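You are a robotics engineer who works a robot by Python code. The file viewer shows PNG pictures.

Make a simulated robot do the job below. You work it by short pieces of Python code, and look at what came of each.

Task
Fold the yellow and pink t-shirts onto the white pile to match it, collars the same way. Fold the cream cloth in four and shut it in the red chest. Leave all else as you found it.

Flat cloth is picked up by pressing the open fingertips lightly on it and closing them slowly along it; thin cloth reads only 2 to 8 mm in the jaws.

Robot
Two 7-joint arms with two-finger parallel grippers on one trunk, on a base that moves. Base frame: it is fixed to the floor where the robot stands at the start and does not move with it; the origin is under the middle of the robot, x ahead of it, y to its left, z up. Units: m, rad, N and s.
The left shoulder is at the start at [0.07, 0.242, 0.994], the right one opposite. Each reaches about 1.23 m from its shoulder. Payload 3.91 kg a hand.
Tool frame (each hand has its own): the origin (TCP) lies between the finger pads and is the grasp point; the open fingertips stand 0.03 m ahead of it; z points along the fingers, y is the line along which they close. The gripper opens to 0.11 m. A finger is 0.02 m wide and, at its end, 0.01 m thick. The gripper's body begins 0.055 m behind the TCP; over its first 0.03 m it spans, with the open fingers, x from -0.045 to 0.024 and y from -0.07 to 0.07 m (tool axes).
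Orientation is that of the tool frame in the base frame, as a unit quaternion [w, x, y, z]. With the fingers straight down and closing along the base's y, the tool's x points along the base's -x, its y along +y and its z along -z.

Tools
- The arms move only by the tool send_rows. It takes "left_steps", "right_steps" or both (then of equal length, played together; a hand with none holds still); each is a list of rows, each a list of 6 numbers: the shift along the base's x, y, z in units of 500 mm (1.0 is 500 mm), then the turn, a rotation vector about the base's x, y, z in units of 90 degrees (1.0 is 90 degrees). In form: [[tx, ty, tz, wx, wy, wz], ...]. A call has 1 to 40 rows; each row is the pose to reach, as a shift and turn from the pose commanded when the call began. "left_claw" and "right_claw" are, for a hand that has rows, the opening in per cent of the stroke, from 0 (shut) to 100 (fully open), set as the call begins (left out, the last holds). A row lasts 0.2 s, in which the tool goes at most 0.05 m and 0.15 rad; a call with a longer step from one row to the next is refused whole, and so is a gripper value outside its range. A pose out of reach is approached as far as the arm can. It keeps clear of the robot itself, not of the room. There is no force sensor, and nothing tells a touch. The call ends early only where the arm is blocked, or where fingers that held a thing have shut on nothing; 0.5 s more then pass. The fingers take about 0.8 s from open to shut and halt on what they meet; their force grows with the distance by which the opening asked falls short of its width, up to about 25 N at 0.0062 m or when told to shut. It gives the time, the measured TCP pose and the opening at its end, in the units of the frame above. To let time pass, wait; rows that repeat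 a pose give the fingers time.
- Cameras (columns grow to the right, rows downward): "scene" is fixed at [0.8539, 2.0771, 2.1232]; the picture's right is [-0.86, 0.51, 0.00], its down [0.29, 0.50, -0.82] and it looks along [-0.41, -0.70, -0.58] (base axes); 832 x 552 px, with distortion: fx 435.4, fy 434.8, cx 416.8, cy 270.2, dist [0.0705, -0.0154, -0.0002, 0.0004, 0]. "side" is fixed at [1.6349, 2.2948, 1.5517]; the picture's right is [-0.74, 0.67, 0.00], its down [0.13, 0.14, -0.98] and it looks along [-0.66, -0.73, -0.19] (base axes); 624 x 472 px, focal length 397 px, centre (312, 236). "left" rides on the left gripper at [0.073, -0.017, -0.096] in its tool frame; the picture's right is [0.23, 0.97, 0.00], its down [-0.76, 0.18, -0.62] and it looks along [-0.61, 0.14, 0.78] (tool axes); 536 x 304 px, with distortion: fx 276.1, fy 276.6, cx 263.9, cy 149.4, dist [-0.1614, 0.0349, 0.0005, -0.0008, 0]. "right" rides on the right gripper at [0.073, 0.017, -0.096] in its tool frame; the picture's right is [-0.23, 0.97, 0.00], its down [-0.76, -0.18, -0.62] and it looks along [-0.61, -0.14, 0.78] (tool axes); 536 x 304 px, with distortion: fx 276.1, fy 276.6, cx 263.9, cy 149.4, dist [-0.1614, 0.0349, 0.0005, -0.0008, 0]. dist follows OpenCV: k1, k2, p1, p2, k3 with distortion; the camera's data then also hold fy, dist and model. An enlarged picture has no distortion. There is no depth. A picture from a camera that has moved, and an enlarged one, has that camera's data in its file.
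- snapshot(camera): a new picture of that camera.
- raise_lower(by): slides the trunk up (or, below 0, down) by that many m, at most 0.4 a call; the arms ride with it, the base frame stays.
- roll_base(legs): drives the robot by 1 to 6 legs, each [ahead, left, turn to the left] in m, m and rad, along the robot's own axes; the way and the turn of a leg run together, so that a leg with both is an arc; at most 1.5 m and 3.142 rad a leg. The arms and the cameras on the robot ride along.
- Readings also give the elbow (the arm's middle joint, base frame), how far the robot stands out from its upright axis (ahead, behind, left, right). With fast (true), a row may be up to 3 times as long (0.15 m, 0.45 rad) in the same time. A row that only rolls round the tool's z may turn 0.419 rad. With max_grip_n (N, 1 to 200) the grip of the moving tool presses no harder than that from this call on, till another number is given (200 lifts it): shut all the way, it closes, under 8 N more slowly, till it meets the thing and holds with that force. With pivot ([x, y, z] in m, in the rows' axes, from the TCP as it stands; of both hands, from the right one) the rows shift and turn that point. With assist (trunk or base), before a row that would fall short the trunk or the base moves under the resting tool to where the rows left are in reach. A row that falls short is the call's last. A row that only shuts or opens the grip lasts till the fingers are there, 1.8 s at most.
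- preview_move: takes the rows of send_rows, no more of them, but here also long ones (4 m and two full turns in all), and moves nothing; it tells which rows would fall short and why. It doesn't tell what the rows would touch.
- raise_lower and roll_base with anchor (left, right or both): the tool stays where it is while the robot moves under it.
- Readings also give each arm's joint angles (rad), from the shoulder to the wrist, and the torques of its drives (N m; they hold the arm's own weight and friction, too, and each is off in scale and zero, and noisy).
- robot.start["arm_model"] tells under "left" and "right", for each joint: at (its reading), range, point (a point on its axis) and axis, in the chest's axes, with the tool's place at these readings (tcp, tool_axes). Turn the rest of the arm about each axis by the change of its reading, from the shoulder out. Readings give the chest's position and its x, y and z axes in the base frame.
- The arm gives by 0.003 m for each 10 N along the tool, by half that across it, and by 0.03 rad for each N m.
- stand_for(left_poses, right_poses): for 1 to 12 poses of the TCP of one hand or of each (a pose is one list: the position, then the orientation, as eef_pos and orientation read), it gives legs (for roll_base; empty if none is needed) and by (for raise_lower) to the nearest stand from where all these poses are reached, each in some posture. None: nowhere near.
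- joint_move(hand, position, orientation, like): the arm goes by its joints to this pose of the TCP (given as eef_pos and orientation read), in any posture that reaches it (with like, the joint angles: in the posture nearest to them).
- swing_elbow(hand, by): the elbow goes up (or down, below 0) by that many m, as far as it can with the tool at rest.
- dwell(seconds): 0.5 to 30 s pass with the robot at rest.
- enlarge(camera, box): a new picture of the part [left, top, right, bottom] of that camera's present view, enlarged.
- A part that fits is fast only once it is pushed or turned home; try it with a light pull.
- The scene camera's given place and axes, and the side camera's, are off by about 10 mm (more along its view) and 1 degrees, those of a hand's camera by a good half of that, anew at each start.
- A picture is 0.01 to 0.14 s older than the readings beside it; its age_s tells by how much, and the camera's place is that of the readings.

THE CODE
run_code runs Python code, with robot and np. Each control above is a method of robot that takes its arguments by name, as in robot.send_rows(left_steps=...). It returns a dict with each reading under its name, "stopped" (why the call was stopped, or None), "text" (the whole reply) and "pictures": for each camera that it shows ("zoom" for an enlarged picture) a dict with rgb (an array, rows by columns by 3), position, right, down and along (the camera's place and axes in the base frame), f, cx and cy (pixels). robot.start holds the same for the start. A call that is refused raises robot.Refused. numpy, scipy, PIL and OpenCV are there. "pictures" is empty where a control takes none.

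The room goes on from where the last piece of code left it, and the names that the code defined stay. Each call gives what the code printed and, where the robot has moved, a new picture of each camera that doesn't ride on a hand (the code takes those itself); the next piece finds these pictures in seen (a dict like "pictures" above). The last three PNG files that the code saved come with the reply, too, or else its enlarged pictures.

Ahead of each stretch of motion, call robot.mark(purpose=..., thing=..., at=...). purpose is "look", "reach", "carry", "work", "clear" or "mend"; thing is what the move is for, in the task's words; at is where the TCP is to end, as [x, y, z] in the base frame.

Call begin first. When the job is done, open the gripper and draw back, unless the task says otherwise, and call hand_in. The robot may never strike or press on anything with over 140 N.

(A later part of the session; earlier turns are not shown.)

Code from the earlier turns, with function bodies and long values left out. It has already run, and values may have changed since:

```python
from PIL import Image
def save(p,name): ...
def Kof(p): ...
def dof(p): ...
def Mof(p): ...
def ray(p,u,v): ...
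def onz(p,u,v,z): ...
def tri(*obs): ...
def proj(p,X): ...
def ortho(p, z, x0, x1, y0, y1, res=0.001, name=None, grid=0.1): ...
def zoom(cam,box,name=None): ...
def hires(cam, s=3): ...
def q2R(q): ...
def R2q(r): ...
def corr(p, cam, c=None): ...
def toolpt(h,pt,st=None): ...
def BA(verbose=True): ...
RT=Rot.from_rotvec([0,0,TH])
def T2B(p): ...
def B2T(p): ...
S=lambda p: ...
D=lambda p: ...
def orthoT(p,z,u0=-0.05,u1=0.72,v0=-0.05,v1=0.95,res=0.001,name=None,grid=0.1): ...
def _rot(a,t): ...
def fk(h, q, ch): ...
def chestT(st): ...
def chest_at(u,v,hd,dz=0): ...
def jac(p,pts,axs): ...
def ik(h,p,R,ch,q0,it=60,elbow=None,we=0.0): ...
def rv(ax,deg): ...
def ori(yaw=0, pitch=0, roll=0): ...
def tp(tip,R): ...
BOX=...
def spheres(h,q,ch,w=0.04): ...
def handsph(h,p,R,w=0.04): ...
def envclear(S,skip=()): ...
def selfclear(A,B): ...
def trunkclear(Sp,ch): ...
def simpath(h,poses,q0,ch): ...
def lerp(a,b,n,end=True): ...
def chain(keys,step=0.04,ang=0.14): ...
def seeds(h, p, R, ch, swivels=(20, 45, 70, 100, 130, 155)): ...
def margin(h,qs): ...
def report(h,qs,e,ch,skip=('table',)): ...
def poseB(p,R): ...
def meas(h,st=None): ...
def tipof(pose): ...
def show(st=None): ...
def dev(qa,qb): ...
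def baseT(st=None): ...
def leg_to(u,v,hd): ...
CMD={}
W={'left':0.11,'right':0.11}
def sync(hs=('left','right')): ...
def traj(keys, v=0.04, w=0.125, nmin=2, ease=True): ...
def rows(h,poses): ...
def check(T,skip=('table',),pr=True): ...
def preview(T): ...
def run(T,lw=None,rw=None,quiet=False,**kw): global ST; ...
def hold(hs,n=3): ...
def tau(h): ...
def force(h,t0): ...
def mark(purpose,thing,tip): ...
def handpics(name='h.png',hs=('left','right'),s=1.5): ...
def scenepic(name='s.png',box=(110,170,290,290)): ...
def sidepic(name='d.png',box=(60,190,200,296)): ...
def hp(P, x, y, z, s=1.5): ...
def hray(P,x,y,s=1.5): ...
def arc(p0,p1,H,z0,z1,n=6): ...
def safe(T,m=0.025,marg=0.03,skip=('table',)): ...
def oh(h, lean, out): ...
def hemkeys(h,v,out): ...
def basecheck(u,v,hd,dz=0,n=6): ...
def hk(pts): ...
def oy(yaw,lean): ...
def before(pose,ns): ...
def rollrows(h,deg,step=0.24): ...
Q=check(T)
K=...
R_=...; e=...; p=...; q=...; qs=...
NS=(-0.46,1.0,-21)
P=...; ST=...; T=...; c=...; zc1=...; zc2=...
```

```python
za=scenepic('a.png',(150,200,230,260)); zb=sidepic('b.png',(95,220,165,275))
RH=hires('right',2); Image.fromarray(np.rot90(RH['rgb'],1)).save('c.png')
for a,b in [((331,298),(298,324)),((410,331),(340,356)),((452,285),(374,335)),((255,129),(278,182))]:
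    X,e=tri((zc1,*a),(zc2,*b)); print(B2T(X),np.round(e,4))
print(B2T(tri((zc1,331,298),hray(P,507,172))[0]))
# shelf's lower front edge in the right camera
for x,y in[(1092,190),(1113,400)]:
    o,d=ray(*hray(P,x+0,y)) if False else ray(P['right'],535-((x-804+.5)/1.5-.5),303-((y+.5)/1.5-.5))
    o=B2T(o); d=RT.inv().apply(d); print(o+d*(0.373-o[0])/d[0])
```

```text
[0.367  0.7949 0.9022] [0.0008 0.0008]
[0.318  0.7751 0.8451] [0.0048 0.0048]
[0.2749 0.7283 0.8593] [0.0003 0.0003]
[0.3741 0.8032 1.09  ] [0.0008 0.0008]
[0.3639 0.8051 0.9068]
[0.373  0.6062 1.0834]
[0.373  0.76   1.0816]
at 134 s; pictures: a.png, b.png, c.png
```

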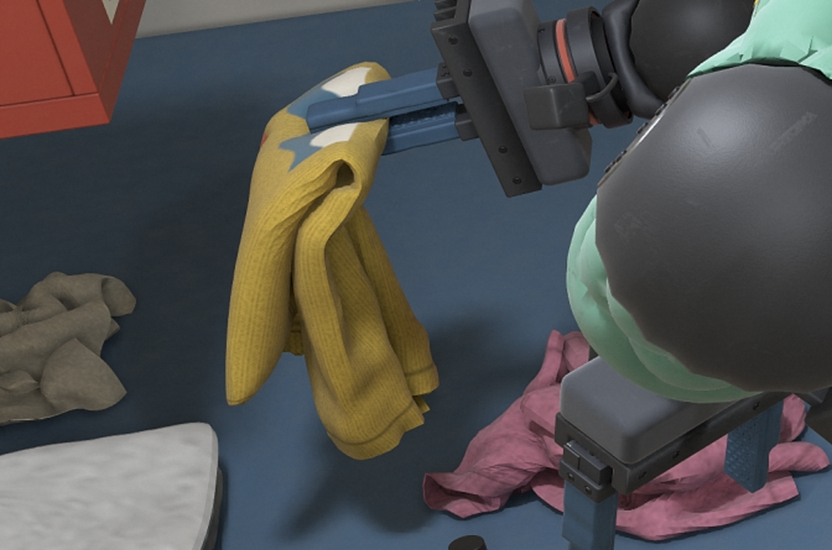

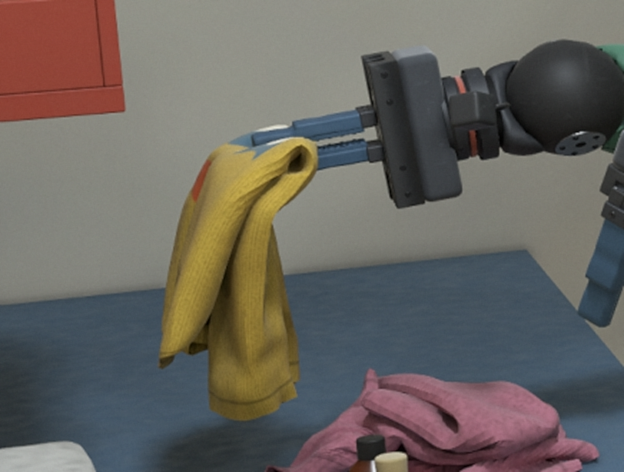

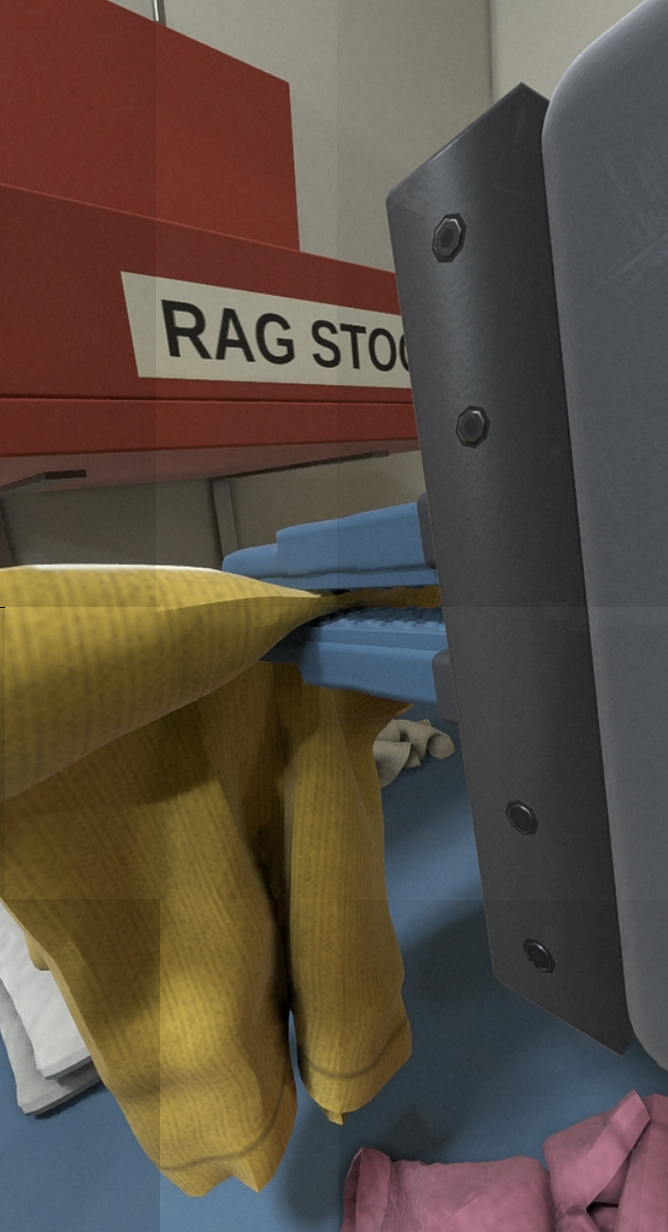

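```python
BOX['shelf']=([0.37,0.468,1.079],[0.70,0.815,1.175])
def handsph(h,p,R,w=0.04):
    s_=-1 if h=='left' else 1
    L=[(0,0,-0.14,0.04),(0,0,-0.12,0.04),(0.076,0.017*s_,-0.10,0.016),(0.088,0.02*s_,-0.115,0.018),(0.055,0.01*s_,-0.125,0.012)]
    for y in(-0.05,-0.025,0,0.025,0.05):
        for x in(-0.016,0.016): L+=[(x,y,-0.064,0.009),(x,y*0.95,-0.08,0.009),(x,y*0.93,-0.098,0.009)]
    for y in(-0.015,0.015):
        for z in(-0.075,-0.10): L.append((-0.04,y,z,0.013))
    for s in(-1,1):
        for z in(-0.052,-0.04,-0.025): L.append((0,s*(w/2+0.008),z,0.011))
    L=np.array(L); return np.hstack([p+L[:,:3]@R.T,L[:,3:]])
def placekeys(l0,vv=0.742,z=1.008): return [tp([0.36,vv,z+0.006],oy(-90,l0)),tp([0.5,vv,z],oy(-90,l0)),tp([0.625,vv,z],oy(-90,l0)),tp([0.60,vv,0.975],oy(-90,88)),tp([0.53,vv,0.905],oy(-90,76)),tp([0.46,vv,0.85],oy(-90,64))]
for dz in(0.495,0.35,0.25):
  for l0 in(88,95):
    c=chestT(ST); c=(c[0]-[0,0,0.495-dz],c[1]); q=np.array(ST['right_joint angles'])
    qs,e=simpath('right',chain([fk('right',q,c)[:2],CMD['right']]+placekeys(l0)),q,c); print(dz,l0,report('right',qs,e,c,skip=('pile','table')),'j7 %.2f j6 %.2f'%(qs[:,6].max(),qs[:,5].max()))
for l0 in(88,95): print(preview(traj({'right':placekeys(l0)},v=0.03)))
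```

```text
0.495 88 err 0.000 marg 0.09 j2 shelf 0.007 pink 0.019 trunk 0.05 elbow v 0.56..0.79 z 0.98..1.12 j7 2.78 j6 0.18
0.495 95 err 0.006 marg 0.02 j2 shelf 0.019 pink 0.019 trunk -0.01 elbow v 0.56..0.82 z 0.96..1.14 j7 2.81 j6 0.37
0.35 88 err 0.000 marg 0.37 j2 pink 0.001 shelf 0.007 trunk 0.09 elbow v 0.50..0.65 z 0.85..0.99 j7 2.51 j6 -0.26
0.35 95 err 0.000 marg 0.24 j2 pink 0.001 shelf 0.019 trunk 0.08 elbow v 0.50..0.72 z 0.85..0.97 j7 2.64 j6 -0.07
0.25 88 err 0.000 marg 0.40 j4 pink -0.047 shelf 0.007 trunk 0.09 elbow v 0.48..0.61 z 0.75..0.92 j7 2.49 j6 -0.42
0.25 95 err 0.000 marg 0.37 j2 pink -0.047 shelf 0.019 trunk 0.09 elbow v 0.48..0.64 z 0.75..0.90 j7 2.50 j6 -0.28
every row is in reach
every row is in reach
at 134 s; pictures: scene, side
```

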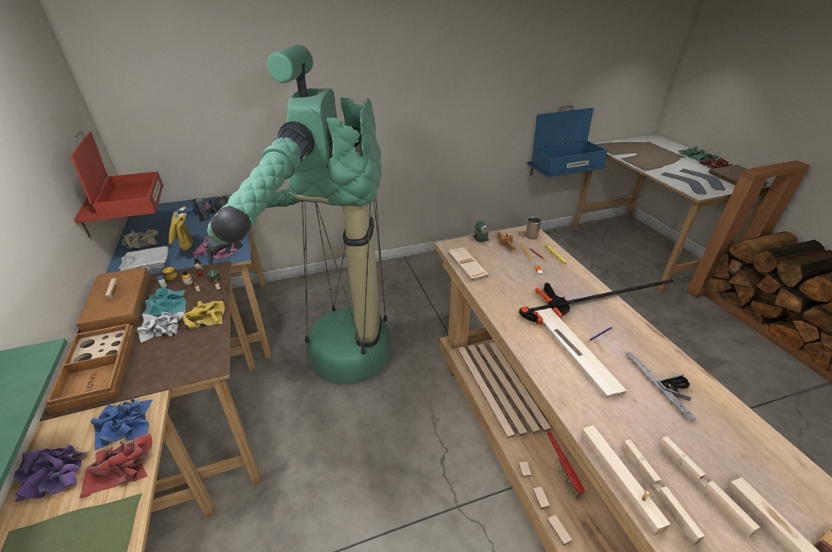

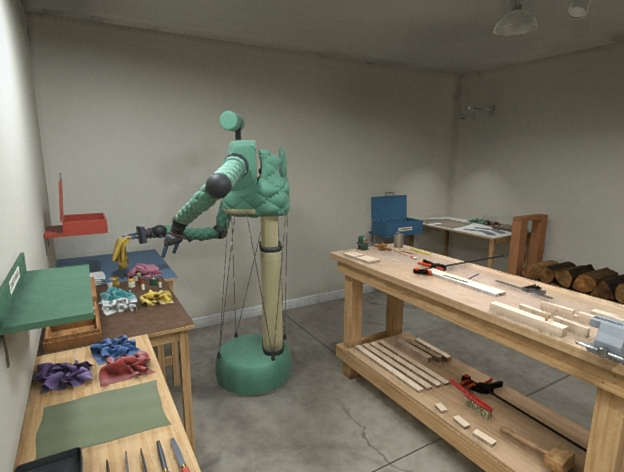

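```python
mark('carry','yellow t-shirt',[0.46,0.742,0.81])
ST=robot.raise_lower(by=-0.11,anchor='both'); show(); sync()
vv=0.7425
K=placekeys(94,vv,1.011)
T=traj({'right':K[:3]},v=0.03,w=0.1)
if safe(T,m=0.008,skip=('table','pile')):
    run(T)
    P=handpics(); za=scenepic('a.png',(105,205,210,285)); zb=sidepic('b.png',(50,215,140,283))
```

```text
t 136.0 stopped None
  left tip [0.1    1.1768 1.0006] z [ 0.3  -0.31 -0.91] w 0.0898 elbow [-0.08  1.7   1.38] q [0.78, 1.56, -1.365, 2.517, 0.759, -0.904, 0.747]
  right tip [0.2905 0.7486 1.0416] z [ 0.99 -0.   -0.1 ] w 0.0067 elbow [-0.36  0.52  0.93] q [0.344, 0.375, -0.766, 1.963, -0.391, -0.689, 2.428]
right 14 rows err 0.000 marg 0.15 j2 shelf 0.010 pink 0.071 trunk 0.06 elbow v 0.53..0.76 z 0.91..1.02 q [ 0.67 -0.25 -0.22  0.91 -0.99  0.05  2.51] handtable 0.166
arms apart 0.313 at row 0
t 139.3 stopped None
  left tip [0.1004 1.1768 1.0006] z [ 0.3  -0.31 -0.91] w 0.0898 elbow [-0.08  1.7   1.38] q [0.782, 1.559, -1.363, 2.524, 0.754, -0.911, 0.754]
  right tip [0.6254 0.744  1.0087] z [1.   0.   0.07] w 0.0068 elbow [-0.1   0.76  1.01] q [0.667, -0.243, -0.232, 0.916, -0.894, 0.047, 2.431]
   dev right [ 0.4  1.4 -2.3] mm 0.004 rad w 0.0068
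at 140 s; pictures: scene, side, h.png, a.png, b.png
```

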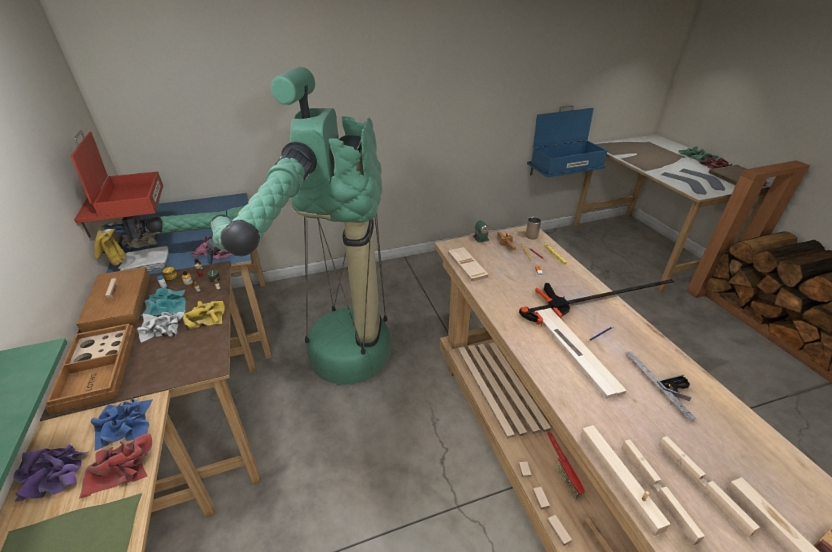

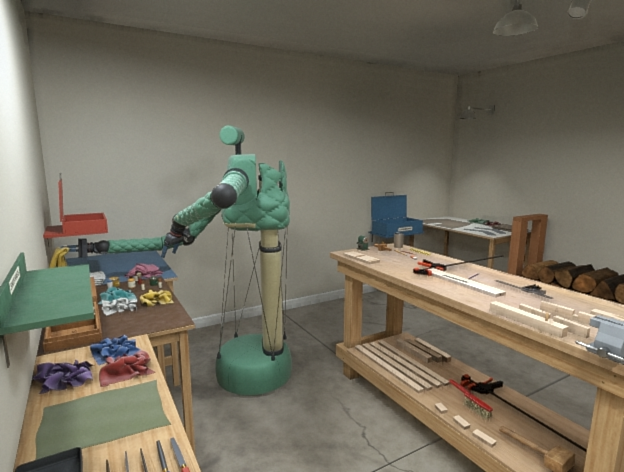

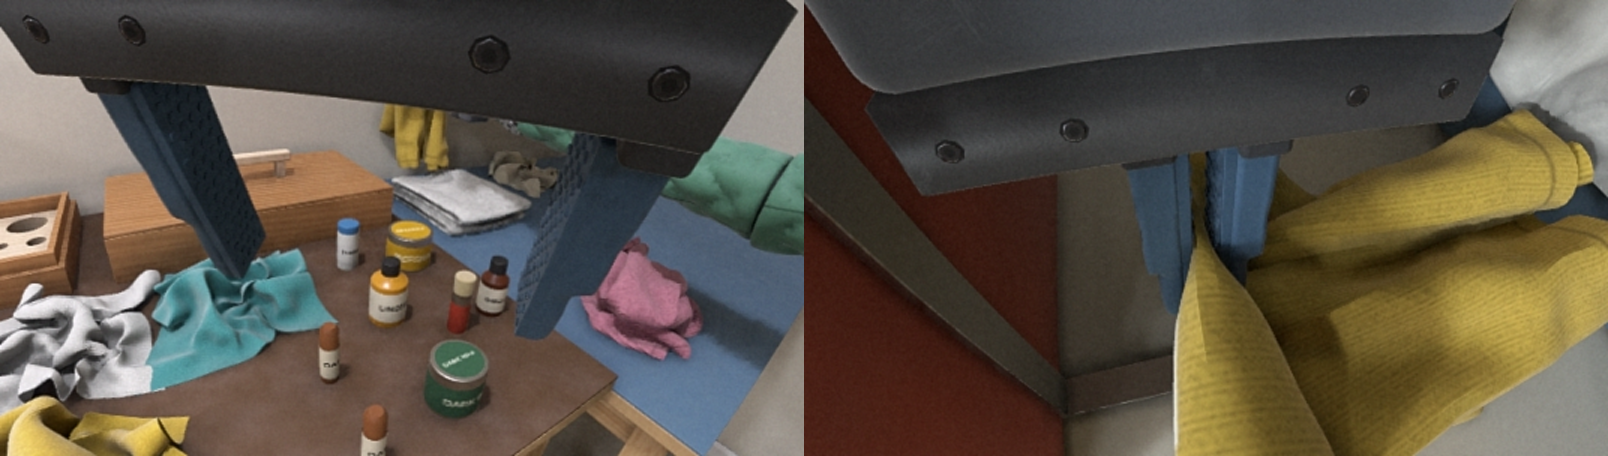

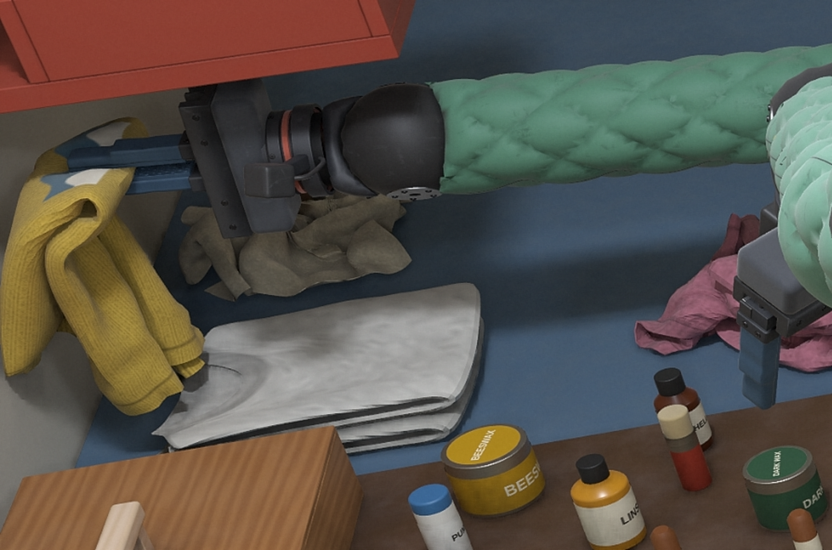

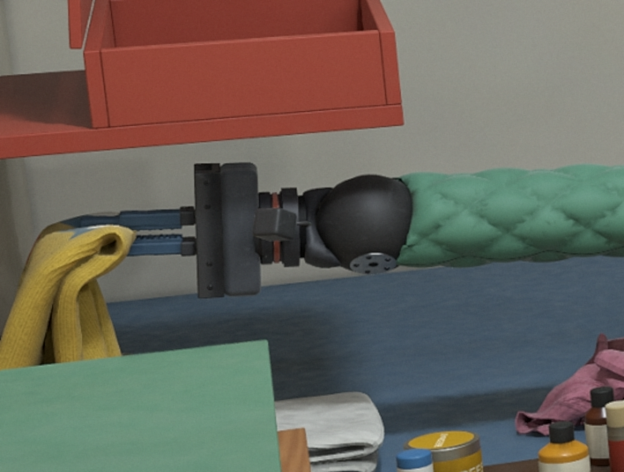

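```python
T=traj({'right':[tp([0.618,vv,0.996],oy(-90,92)),tp([0.59,vv,0.975],oy(-90,86)),tp([0.565,vv,0.952],oy(-90,80))]},v=0.016,w=0.08)
if safe(T,m=0.008,skip=('table','pile')):
    run(T)
    P=handpics(); za=scenepic('a.png',(105,205,210,285))
```

```text
right 8 rows err 0.000 marg 0.18 j2 shelf 0.014 pink 0.092 trunk 0.07 elbow v 0.61..0.75 z 1.00..1.01 q [ 0.7   0.08 -0.8   1.14 -0.41 -0.38  2.53] handtable 0.130
arms apart 0.322 at row 0
t 142.5 stopped None
  left tip [0.1006 1.177  1.0006] z [ 0.3  -0.31 -0.91] w 0.0898 elbow [-0.08  1.7   1.38] q [0.78, 1.56, -1.365, 2.52, 0.756, -0.908, 0.752]
  right tip [0.5647 0.7418 0.9514] z [ 0.99 -0.   -0.17] w 0.0067 elbow [-0.14  0.62  1.  ] q [0.686, 0.065, -0.775, 1.138, -0.426, -0.367, 2.51]
   dev right [-0.3 -0.6 -0.7] mm 0.006 rad w 0.0067
at 143 s; pictures: scene, side, h.png, a.png
```

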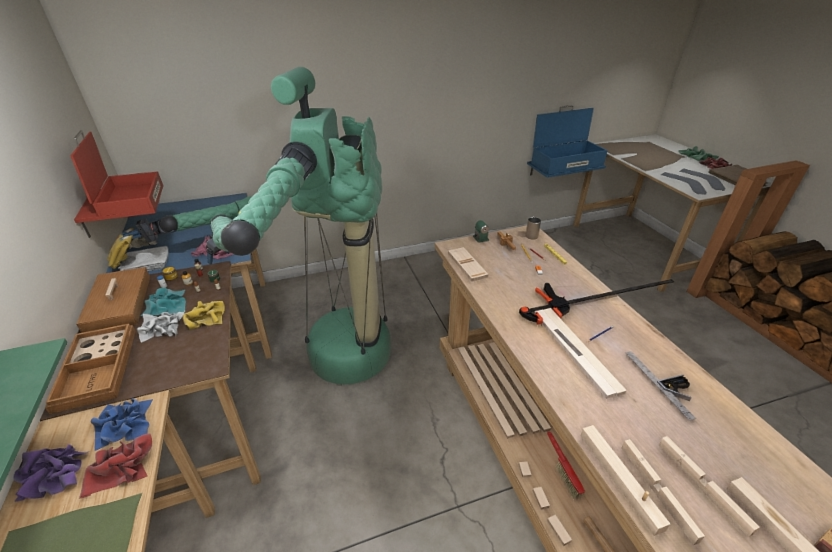

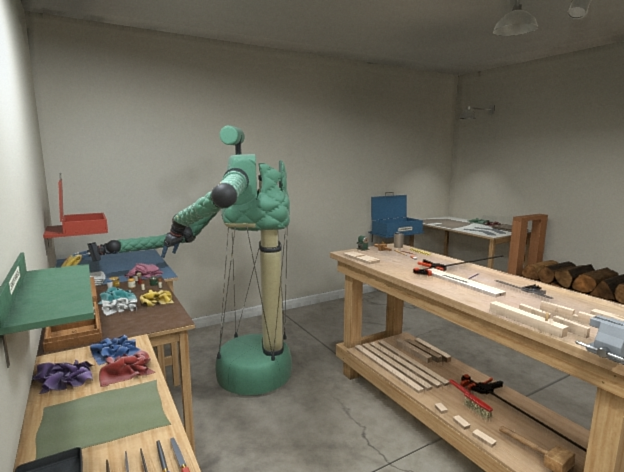

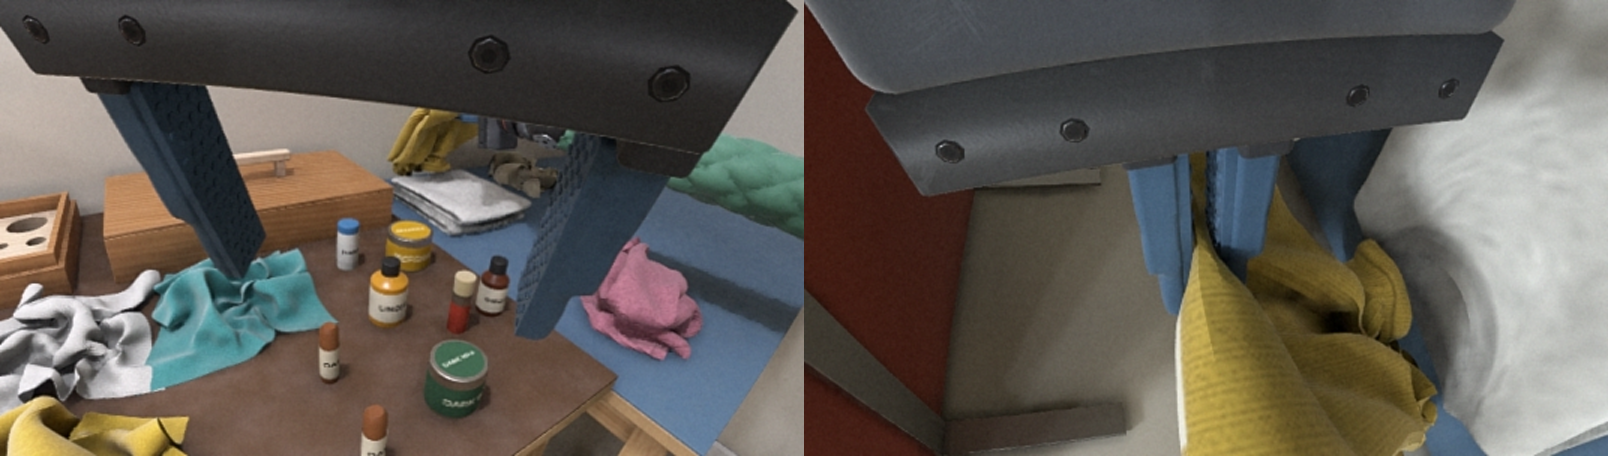

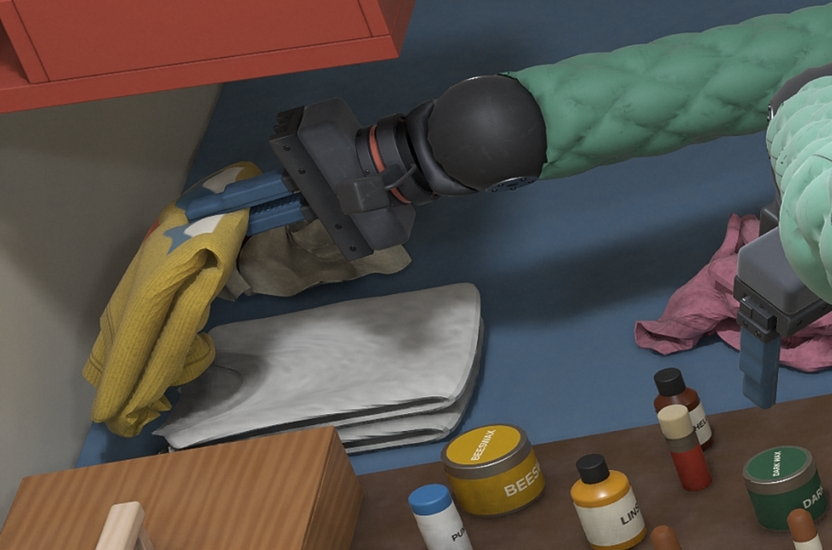

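```python
T=traj({'right':[tp([0.525,vv,0.955],oy(-90,72)),tp([0.485,vv,0.945],oy(-90,62))]},v=0.018,w=0.08)
if safe(T,m=0.008,skip=('table','pile')):
    run(T)
    P=handpics(); za=scenepic('a.png',(105,205,210,285))
```

```text
right 7 rows err 0.000 marg 0.50 j2 shelf 0.018 pink 0.098 trunk 0.12 elbow v 0.52..0.60 z 1.01..1.03 q [ 0.75  0.26 -0.99  1.42  0.08 -0.77  2.34] handtable 0.134
arms apart 0.335 at row 6
t 144.7 stopped None
  left tip [0.1005 1.1769 1.0006] z [ 0.3  -0.31 -0.91] w 0.0898 elbow [-0.08  1.7   1.38] q [0.78, 1.562, -1.365, 2.519, 0.756, -0.904, 0.75]
  right tip [0.4845 0.7418 0.9448] z [ 0.88 -0.01 -0.47] w 0.0067 elbow [-0.17  0.52  1.02] q [0.738, 0.246, -0.974, 1.415, 0.058, -0.768, 2.332]
   dev right [-0.5 -0.5 -0.3] mm 0.008 rad w 0.0067
at 145 s; pictures: scene, side, h.png, a.png
```

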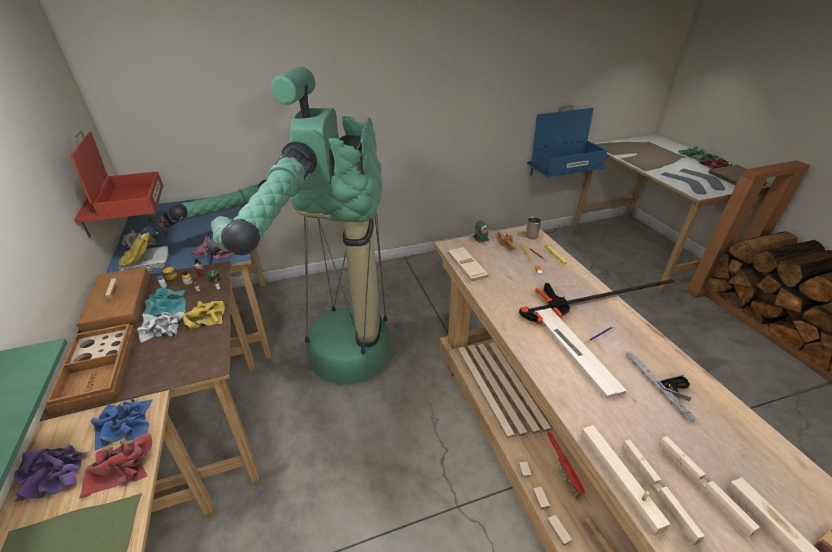

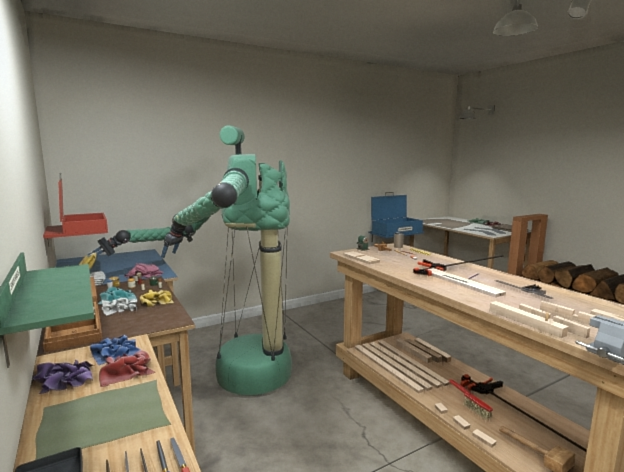

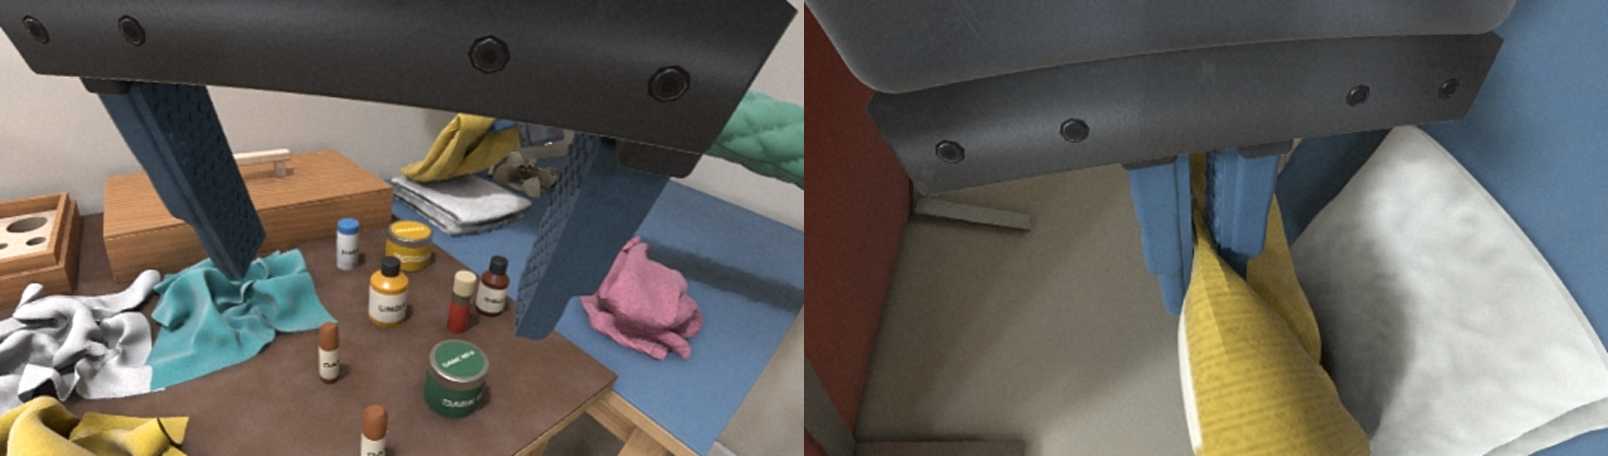

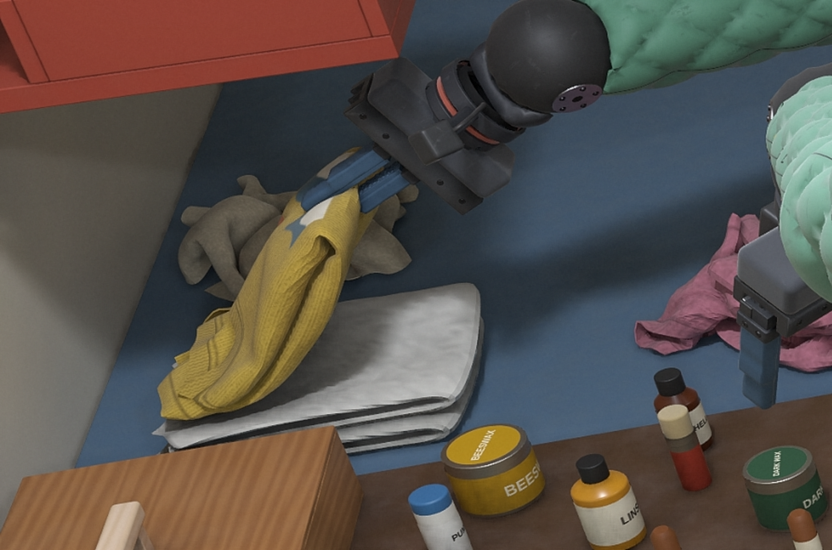

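```python
T=traj({'right':[tp([0.462,vv,0.90],oy(-90,62)),tp([0.449,vv,0.865],oy(-90,65)),tp([0.447,vv,0.842],oy(-90,68))]},v=0.018,w=0.08)
if safe(T,m=0.004,skip=('table','pile')):
    run(T)
    P=handpics(); za=scenepic('a.png',(110,225,200,290)); orthoT(za,0.835,0.3,0.7,0.55,0.92,0.0006,name='o.png',grid=0.05)
```

```text
right 9 rows err 0.000 marg 0.55 j7 pink -0.000 shelf 0.025 trunk 0.12 elbow v 0.53..0.56 z 0.97..1.02 q [ 0.57  0.23 -0.91  1.35 -0.23 -0.55  2.46] handtable 0.042
arms apart 0.335 at row 1
NOT SAFE every row is in reach
at 145 s; pictures: scene, side
```

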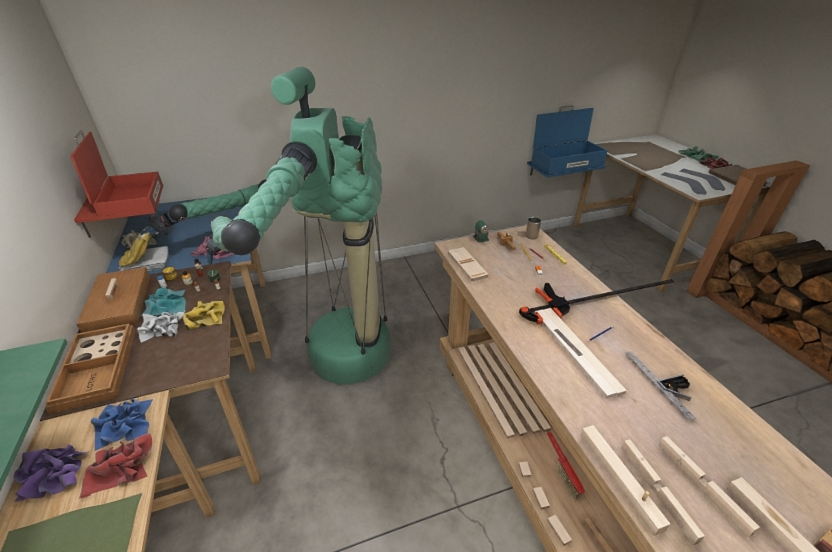

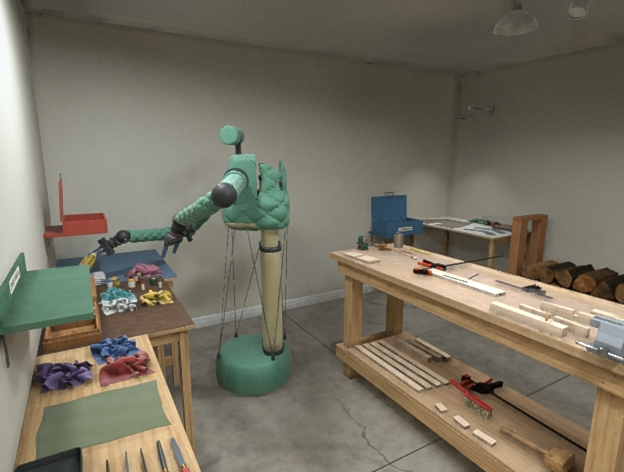

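```python
BOX['pink']=([0.07,0.62,0.78],[0.26,0.85,0.85])
T=traj({'right':[tp([0.462,vv,0.90],oy(-90,62)),tp([0.449,vv,0.865],oy(-90,64)),tp([0.447,vv,0.842],oy(-90,66))]},v=0.018,w=0.08)
if safe(T,m=0.004,skip=('table','pile')):
    run(T)
    P=handpics(); za=scenepic('a.png',(110,225,200,290)); orthoT(za,0.835,0.3,0.7,0.55,0.92,0.0006,name='o.png',grid=0.05)
```

```text
right 9 rows err 0.000 marg 0.57 j7 shelf 0.024 pink 0.033 trunk 0.12 elbow v 0.53..0.55 z 0.97..1.02 q [ 0.59  0.23 -0.94  1.36 -0.17 -0.59  2.43] handtable 0.046
arms apart 0.335 at row 1
t 147.5 stopped None
  left tip [0.1004 1.1767 1.0006] z [ 0.3  -0.31 -0.91] w 0.0898 elbow [-0.08  1.7   1.38] q [0.782, 1.56, -1.363, 2.519, 0.759, -0.906, 0.749]
  right tip [0.4464 0.7425 0.8415] z [ 0.91 -0.   -0.41] w 0.0067 elbow [-0.22  0.55  0.97] q [0.581, 0.232, -0.929, 1.354, -0.175, -0.588, 2.426]
   dev right [-0.5  0.1 -0.4] mm 0.004 rad w 0.0067
at 148 s; pictures: scene, side, h.png, a.png, o.png
```

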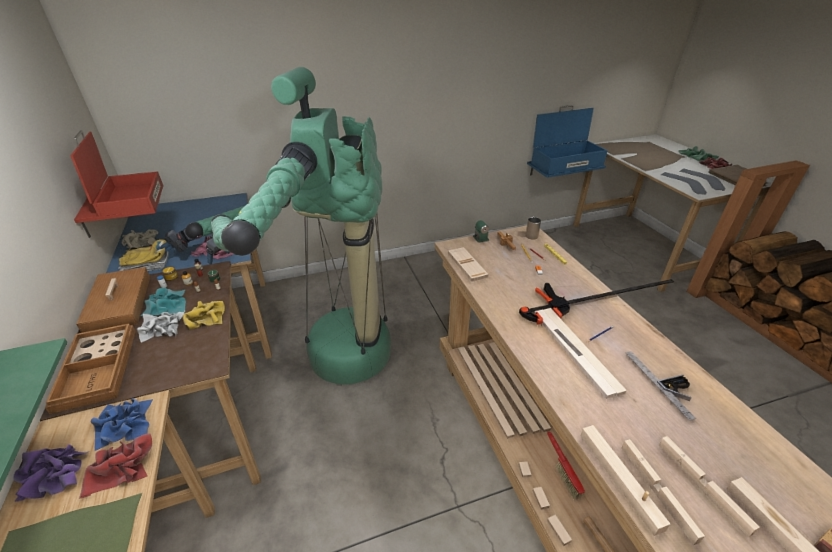

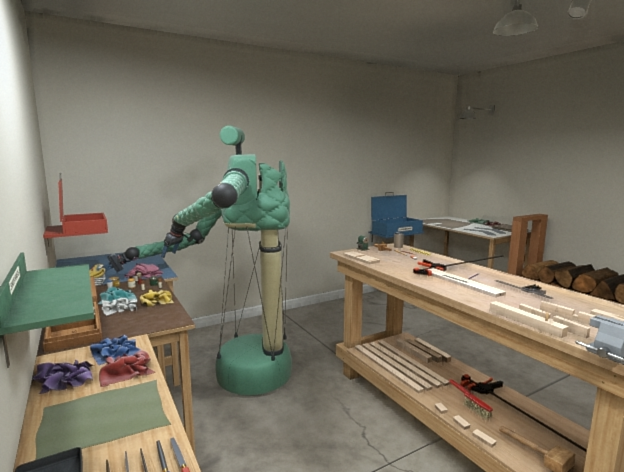

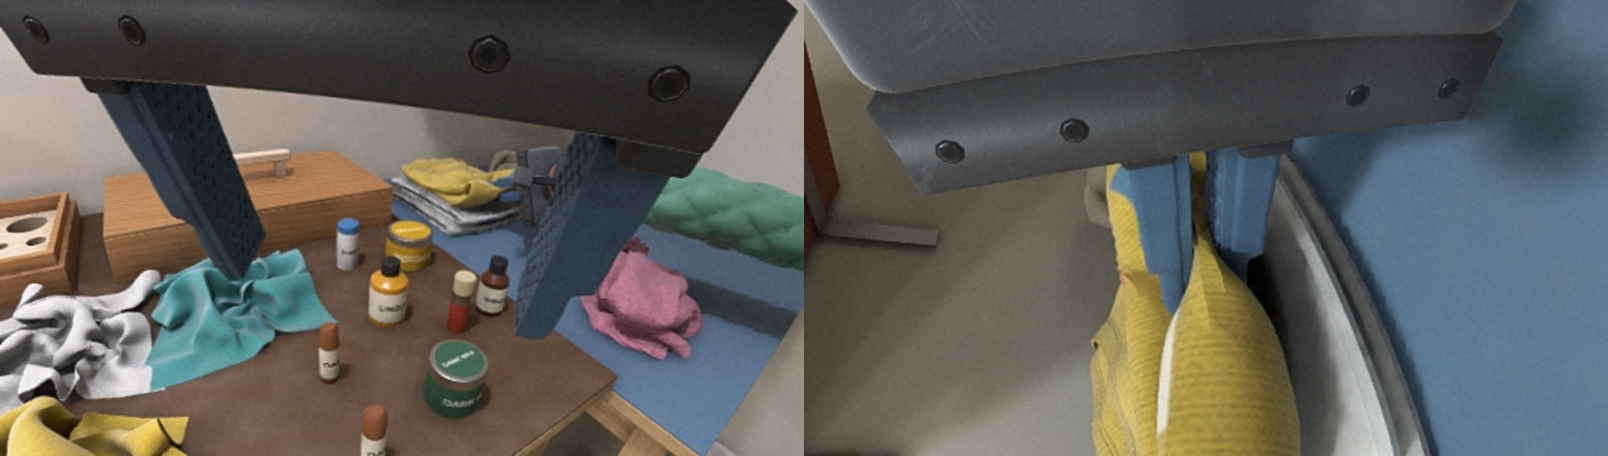

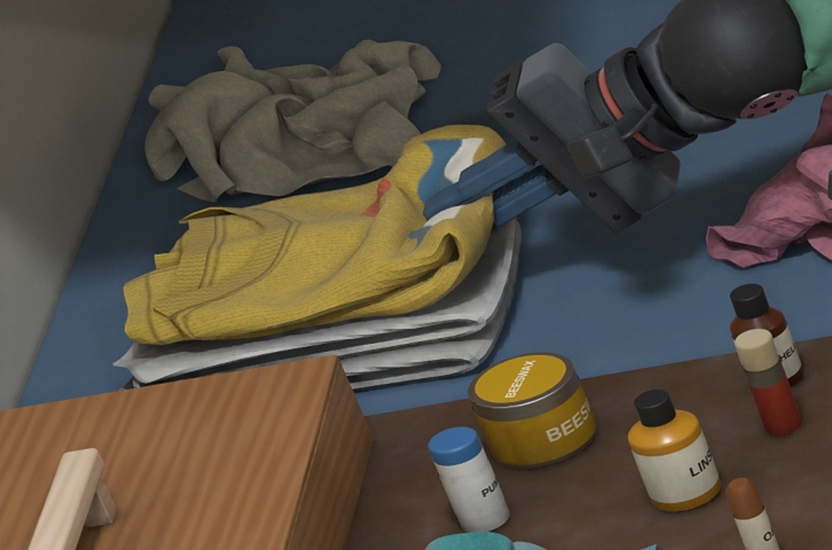

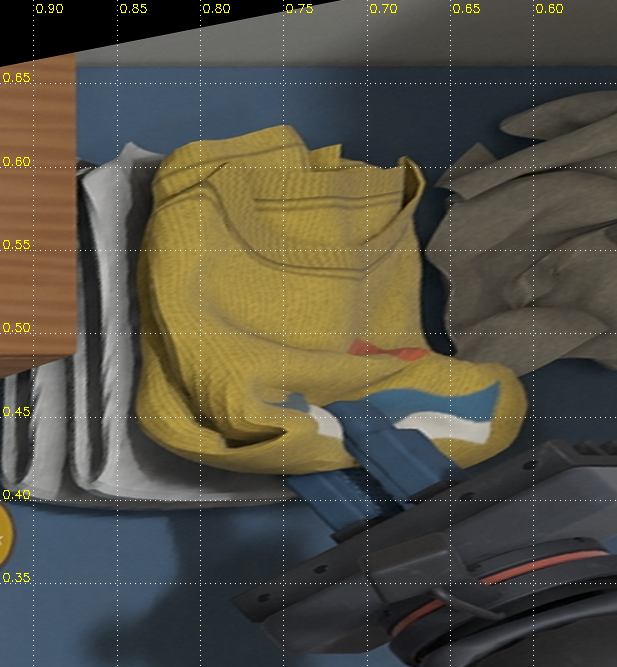

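```python
T=traj({'right':[tp([0.436,vv,0.842],oy(-90,70))]},v=0.008,w=0.05)
run(T,quiet=True)
T=traj({'right':[tp([0.434,vv,0.846],oy(-90,70)),tp([0.41,vv,0.845],oy(-90,69)),tp([0.378,vv,0.848],oy(-90,64)),tp([0.33,vv,0.90],oy(-90,50))]},v=0.018,w=0.1)
T['right']=[T['right'][0]]+T['right']; W['right']=0.032
if safe(T,m=0.004,skip=('table','pile')):
    mark('clear','yellow t-shirt',[0.33,vv,0.90]); run(T,rw=0.032)
    P=handpics(); za=scenepic('a.png',(110,225,200,290)); orthoT(za,0.835,0.3,0.7,0.55,0.92,0.0006,name='o.png',grid=0.05)
```

```text
dev right [-0.5 -0.1 -0.3] mm 0.005 rad w 0.0067
right 11 rows err 0.000 marg 0.53 j7 pink -0.004 bottles 0.075 trunk 0.11 elbow v 0.47..0.56 z 0.95..1.00 q [ 0.6   0.41 -0.99  1.74  0.17 -1.03  2.31] handtable 0.042
arms apart 0.335 at row 10
NOT SAFE every row is in reach
at 153 s; pictures: scene, side
```

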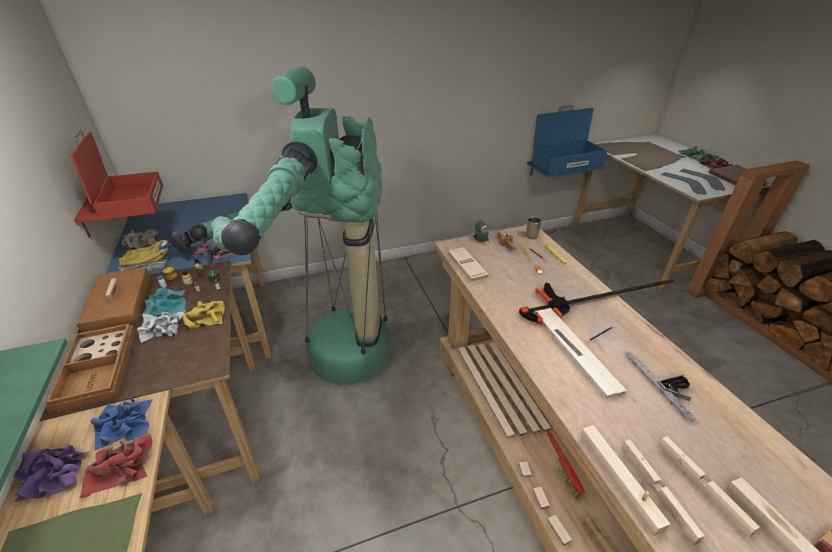

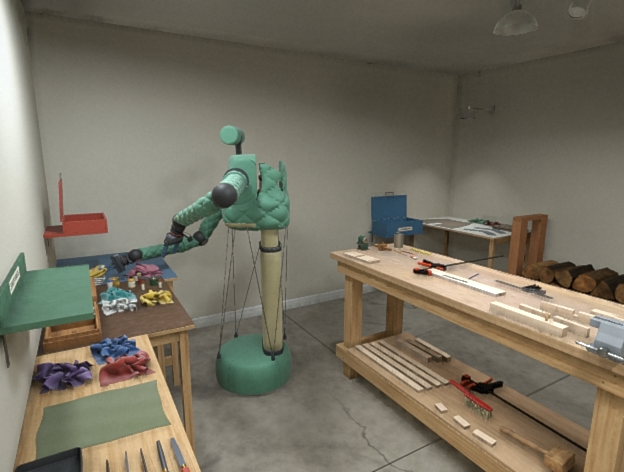

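```python
T=traj({'right':[tp([0.434,vv,0.846],oy(-90,69)),tp([0.41,vv,0.846],oy(-90,65)),tp([0.38,vv,0.852],oy(-90,58)),tp([0.335,vv,0.90],oy(-90,48))]},v=0.018,w=0.1)
T['right']=[T['right'][0]]+T['right']; W['right']=0.032
if safe(T,m=0.004,skip=('table','pile')):
    mark('clear','yellow t-shirt',[0.33,vv,0.90]); run(T,rw=0.032)
    P=handpics(); za=scenepic('a.png',(110,225,200,290)); orthoT(za,0.835,0.3,0.7,0.55,0.92,0.0006,name='o.png',grid=0.05)
```

```text
right 10 rows err 0.000 marg 0.54 j7 pink 0.010 bottles 0.077 trunk 0.12 elbow v 0.47..0.56 z 0.96..1.00 q [ 0.62  0.4  -1.    1.72  0.21 -1.06  2.3 ] handtable 0.045
arms apart 0.335 at row 9
t 155.7 stopped None
  left tip [0.1006 1.1768 1.0005] z [ 0.29 -0.3  -0.91] w 0.0898 elbow [-0.08  1.7   1.38] q [0.78, 1.56, -1.365, 2.517, 0.757, -0.902, 0.749]
  right tip [0.3336 0.7425 0.8996] z [ 0.74 -0.   -0.67] w 0.0317 elbow [-0.26  0.47  1.  ] q [0.616, 0.401, -1.0, 1.726, 0.199, -1.056, 2.299]
   dev right [-1.4  0.1 -0.5] mm 0.004 rad w 0.0317
at 156 s; pictures: scene, side, h.png, a.png, o.png
```

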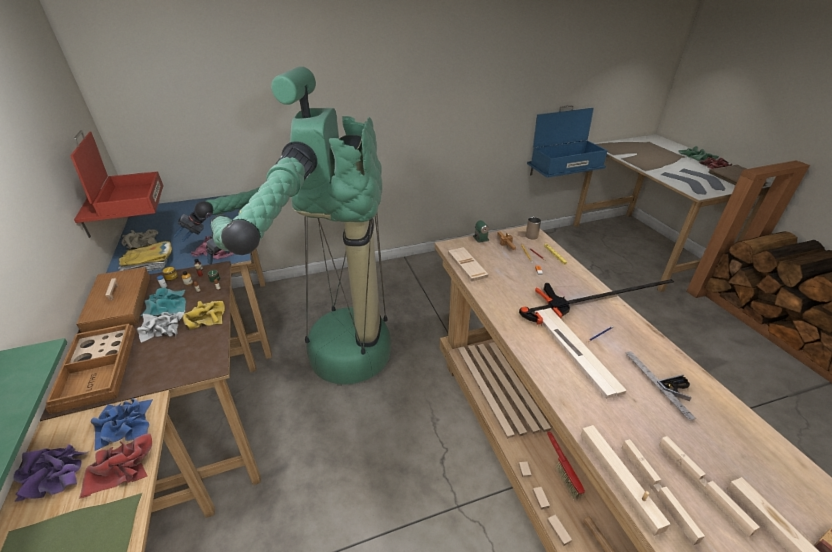

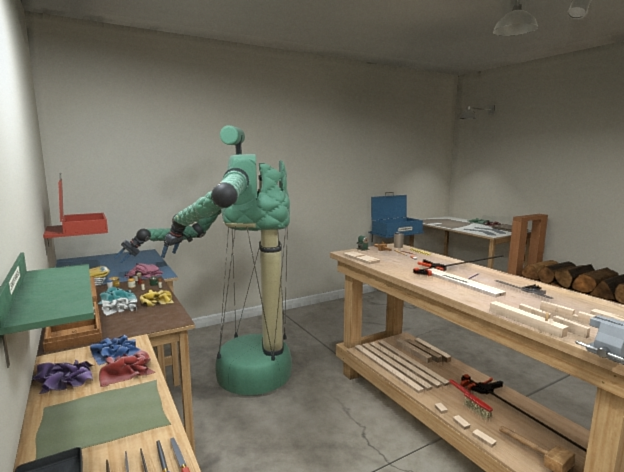

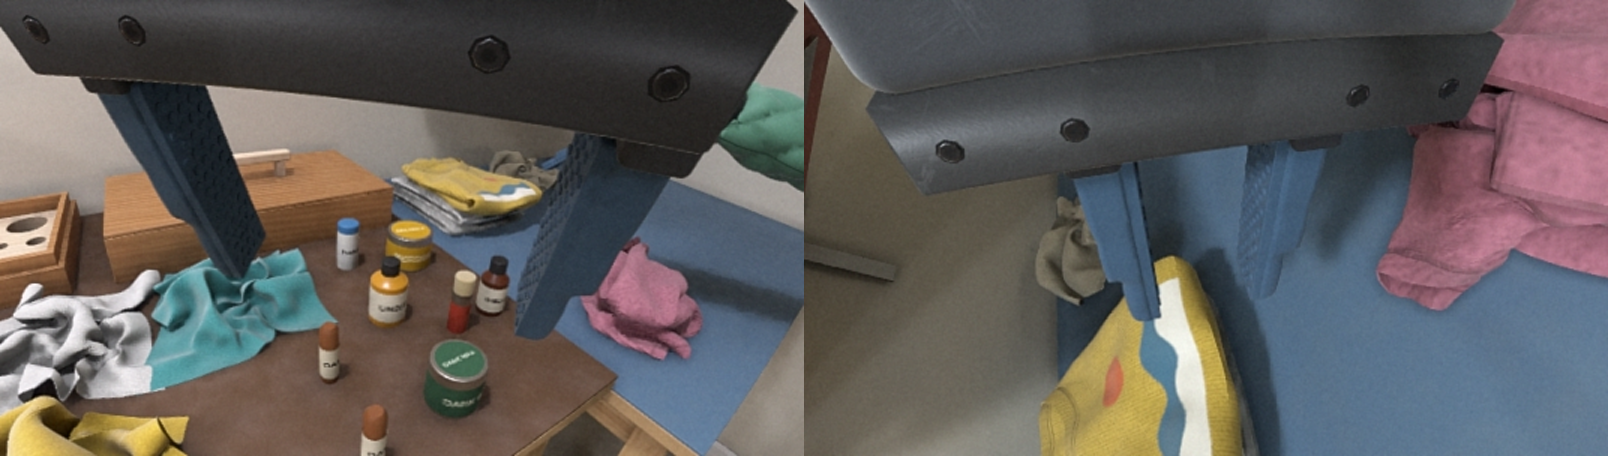

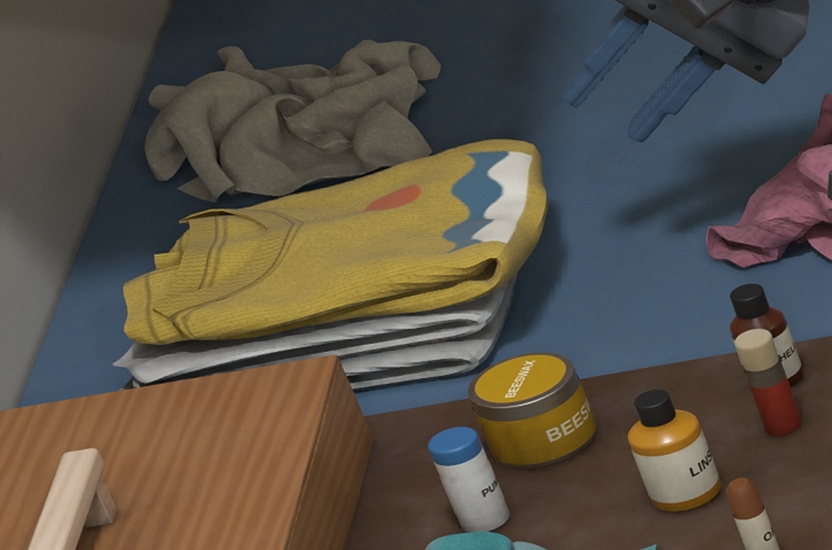

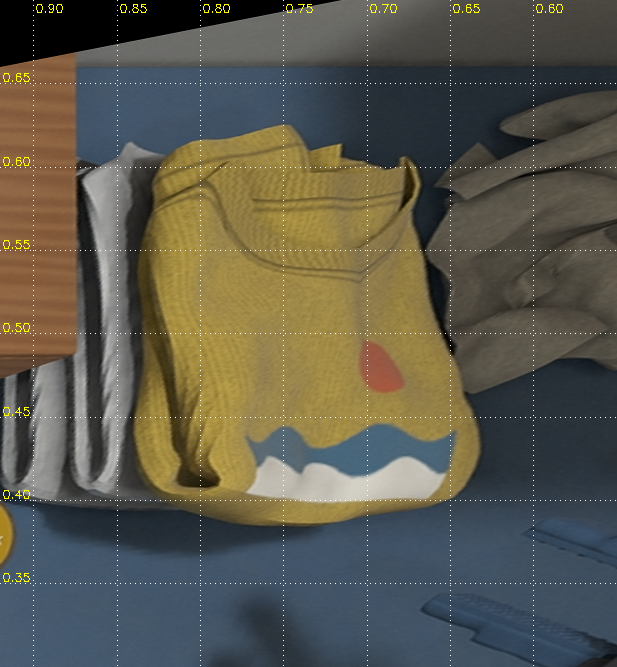

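```python
zl=corr(zoom('left',[150,130,290,210]),'left'); Image.fromarray(zl['rgb'][::-1,::-1]).resize((1072,608)).save('a.png')
zp=scenepic('b.png',(180,225,250,272)); zq=sidepic('c.png',(115,252,171,294))
for a,b in [((393,198),(1114,382)),((530,154),(1169,278)),((300,222),(1075,400))]:
    X,e=tri((za,*a),hray(P,*b)); print(B2T(X),np.round(e,4))
```

```text
[0.4706 0.7234 0.8521] [0.0002 0.0002]
[0.3967 0.6869 0.8511] [0.0024 0.0024]
[0.5294 0.7159 0.8458] [0.0039 0.0039]
at 156 s; pictures: a.png, b.png, c.png
```

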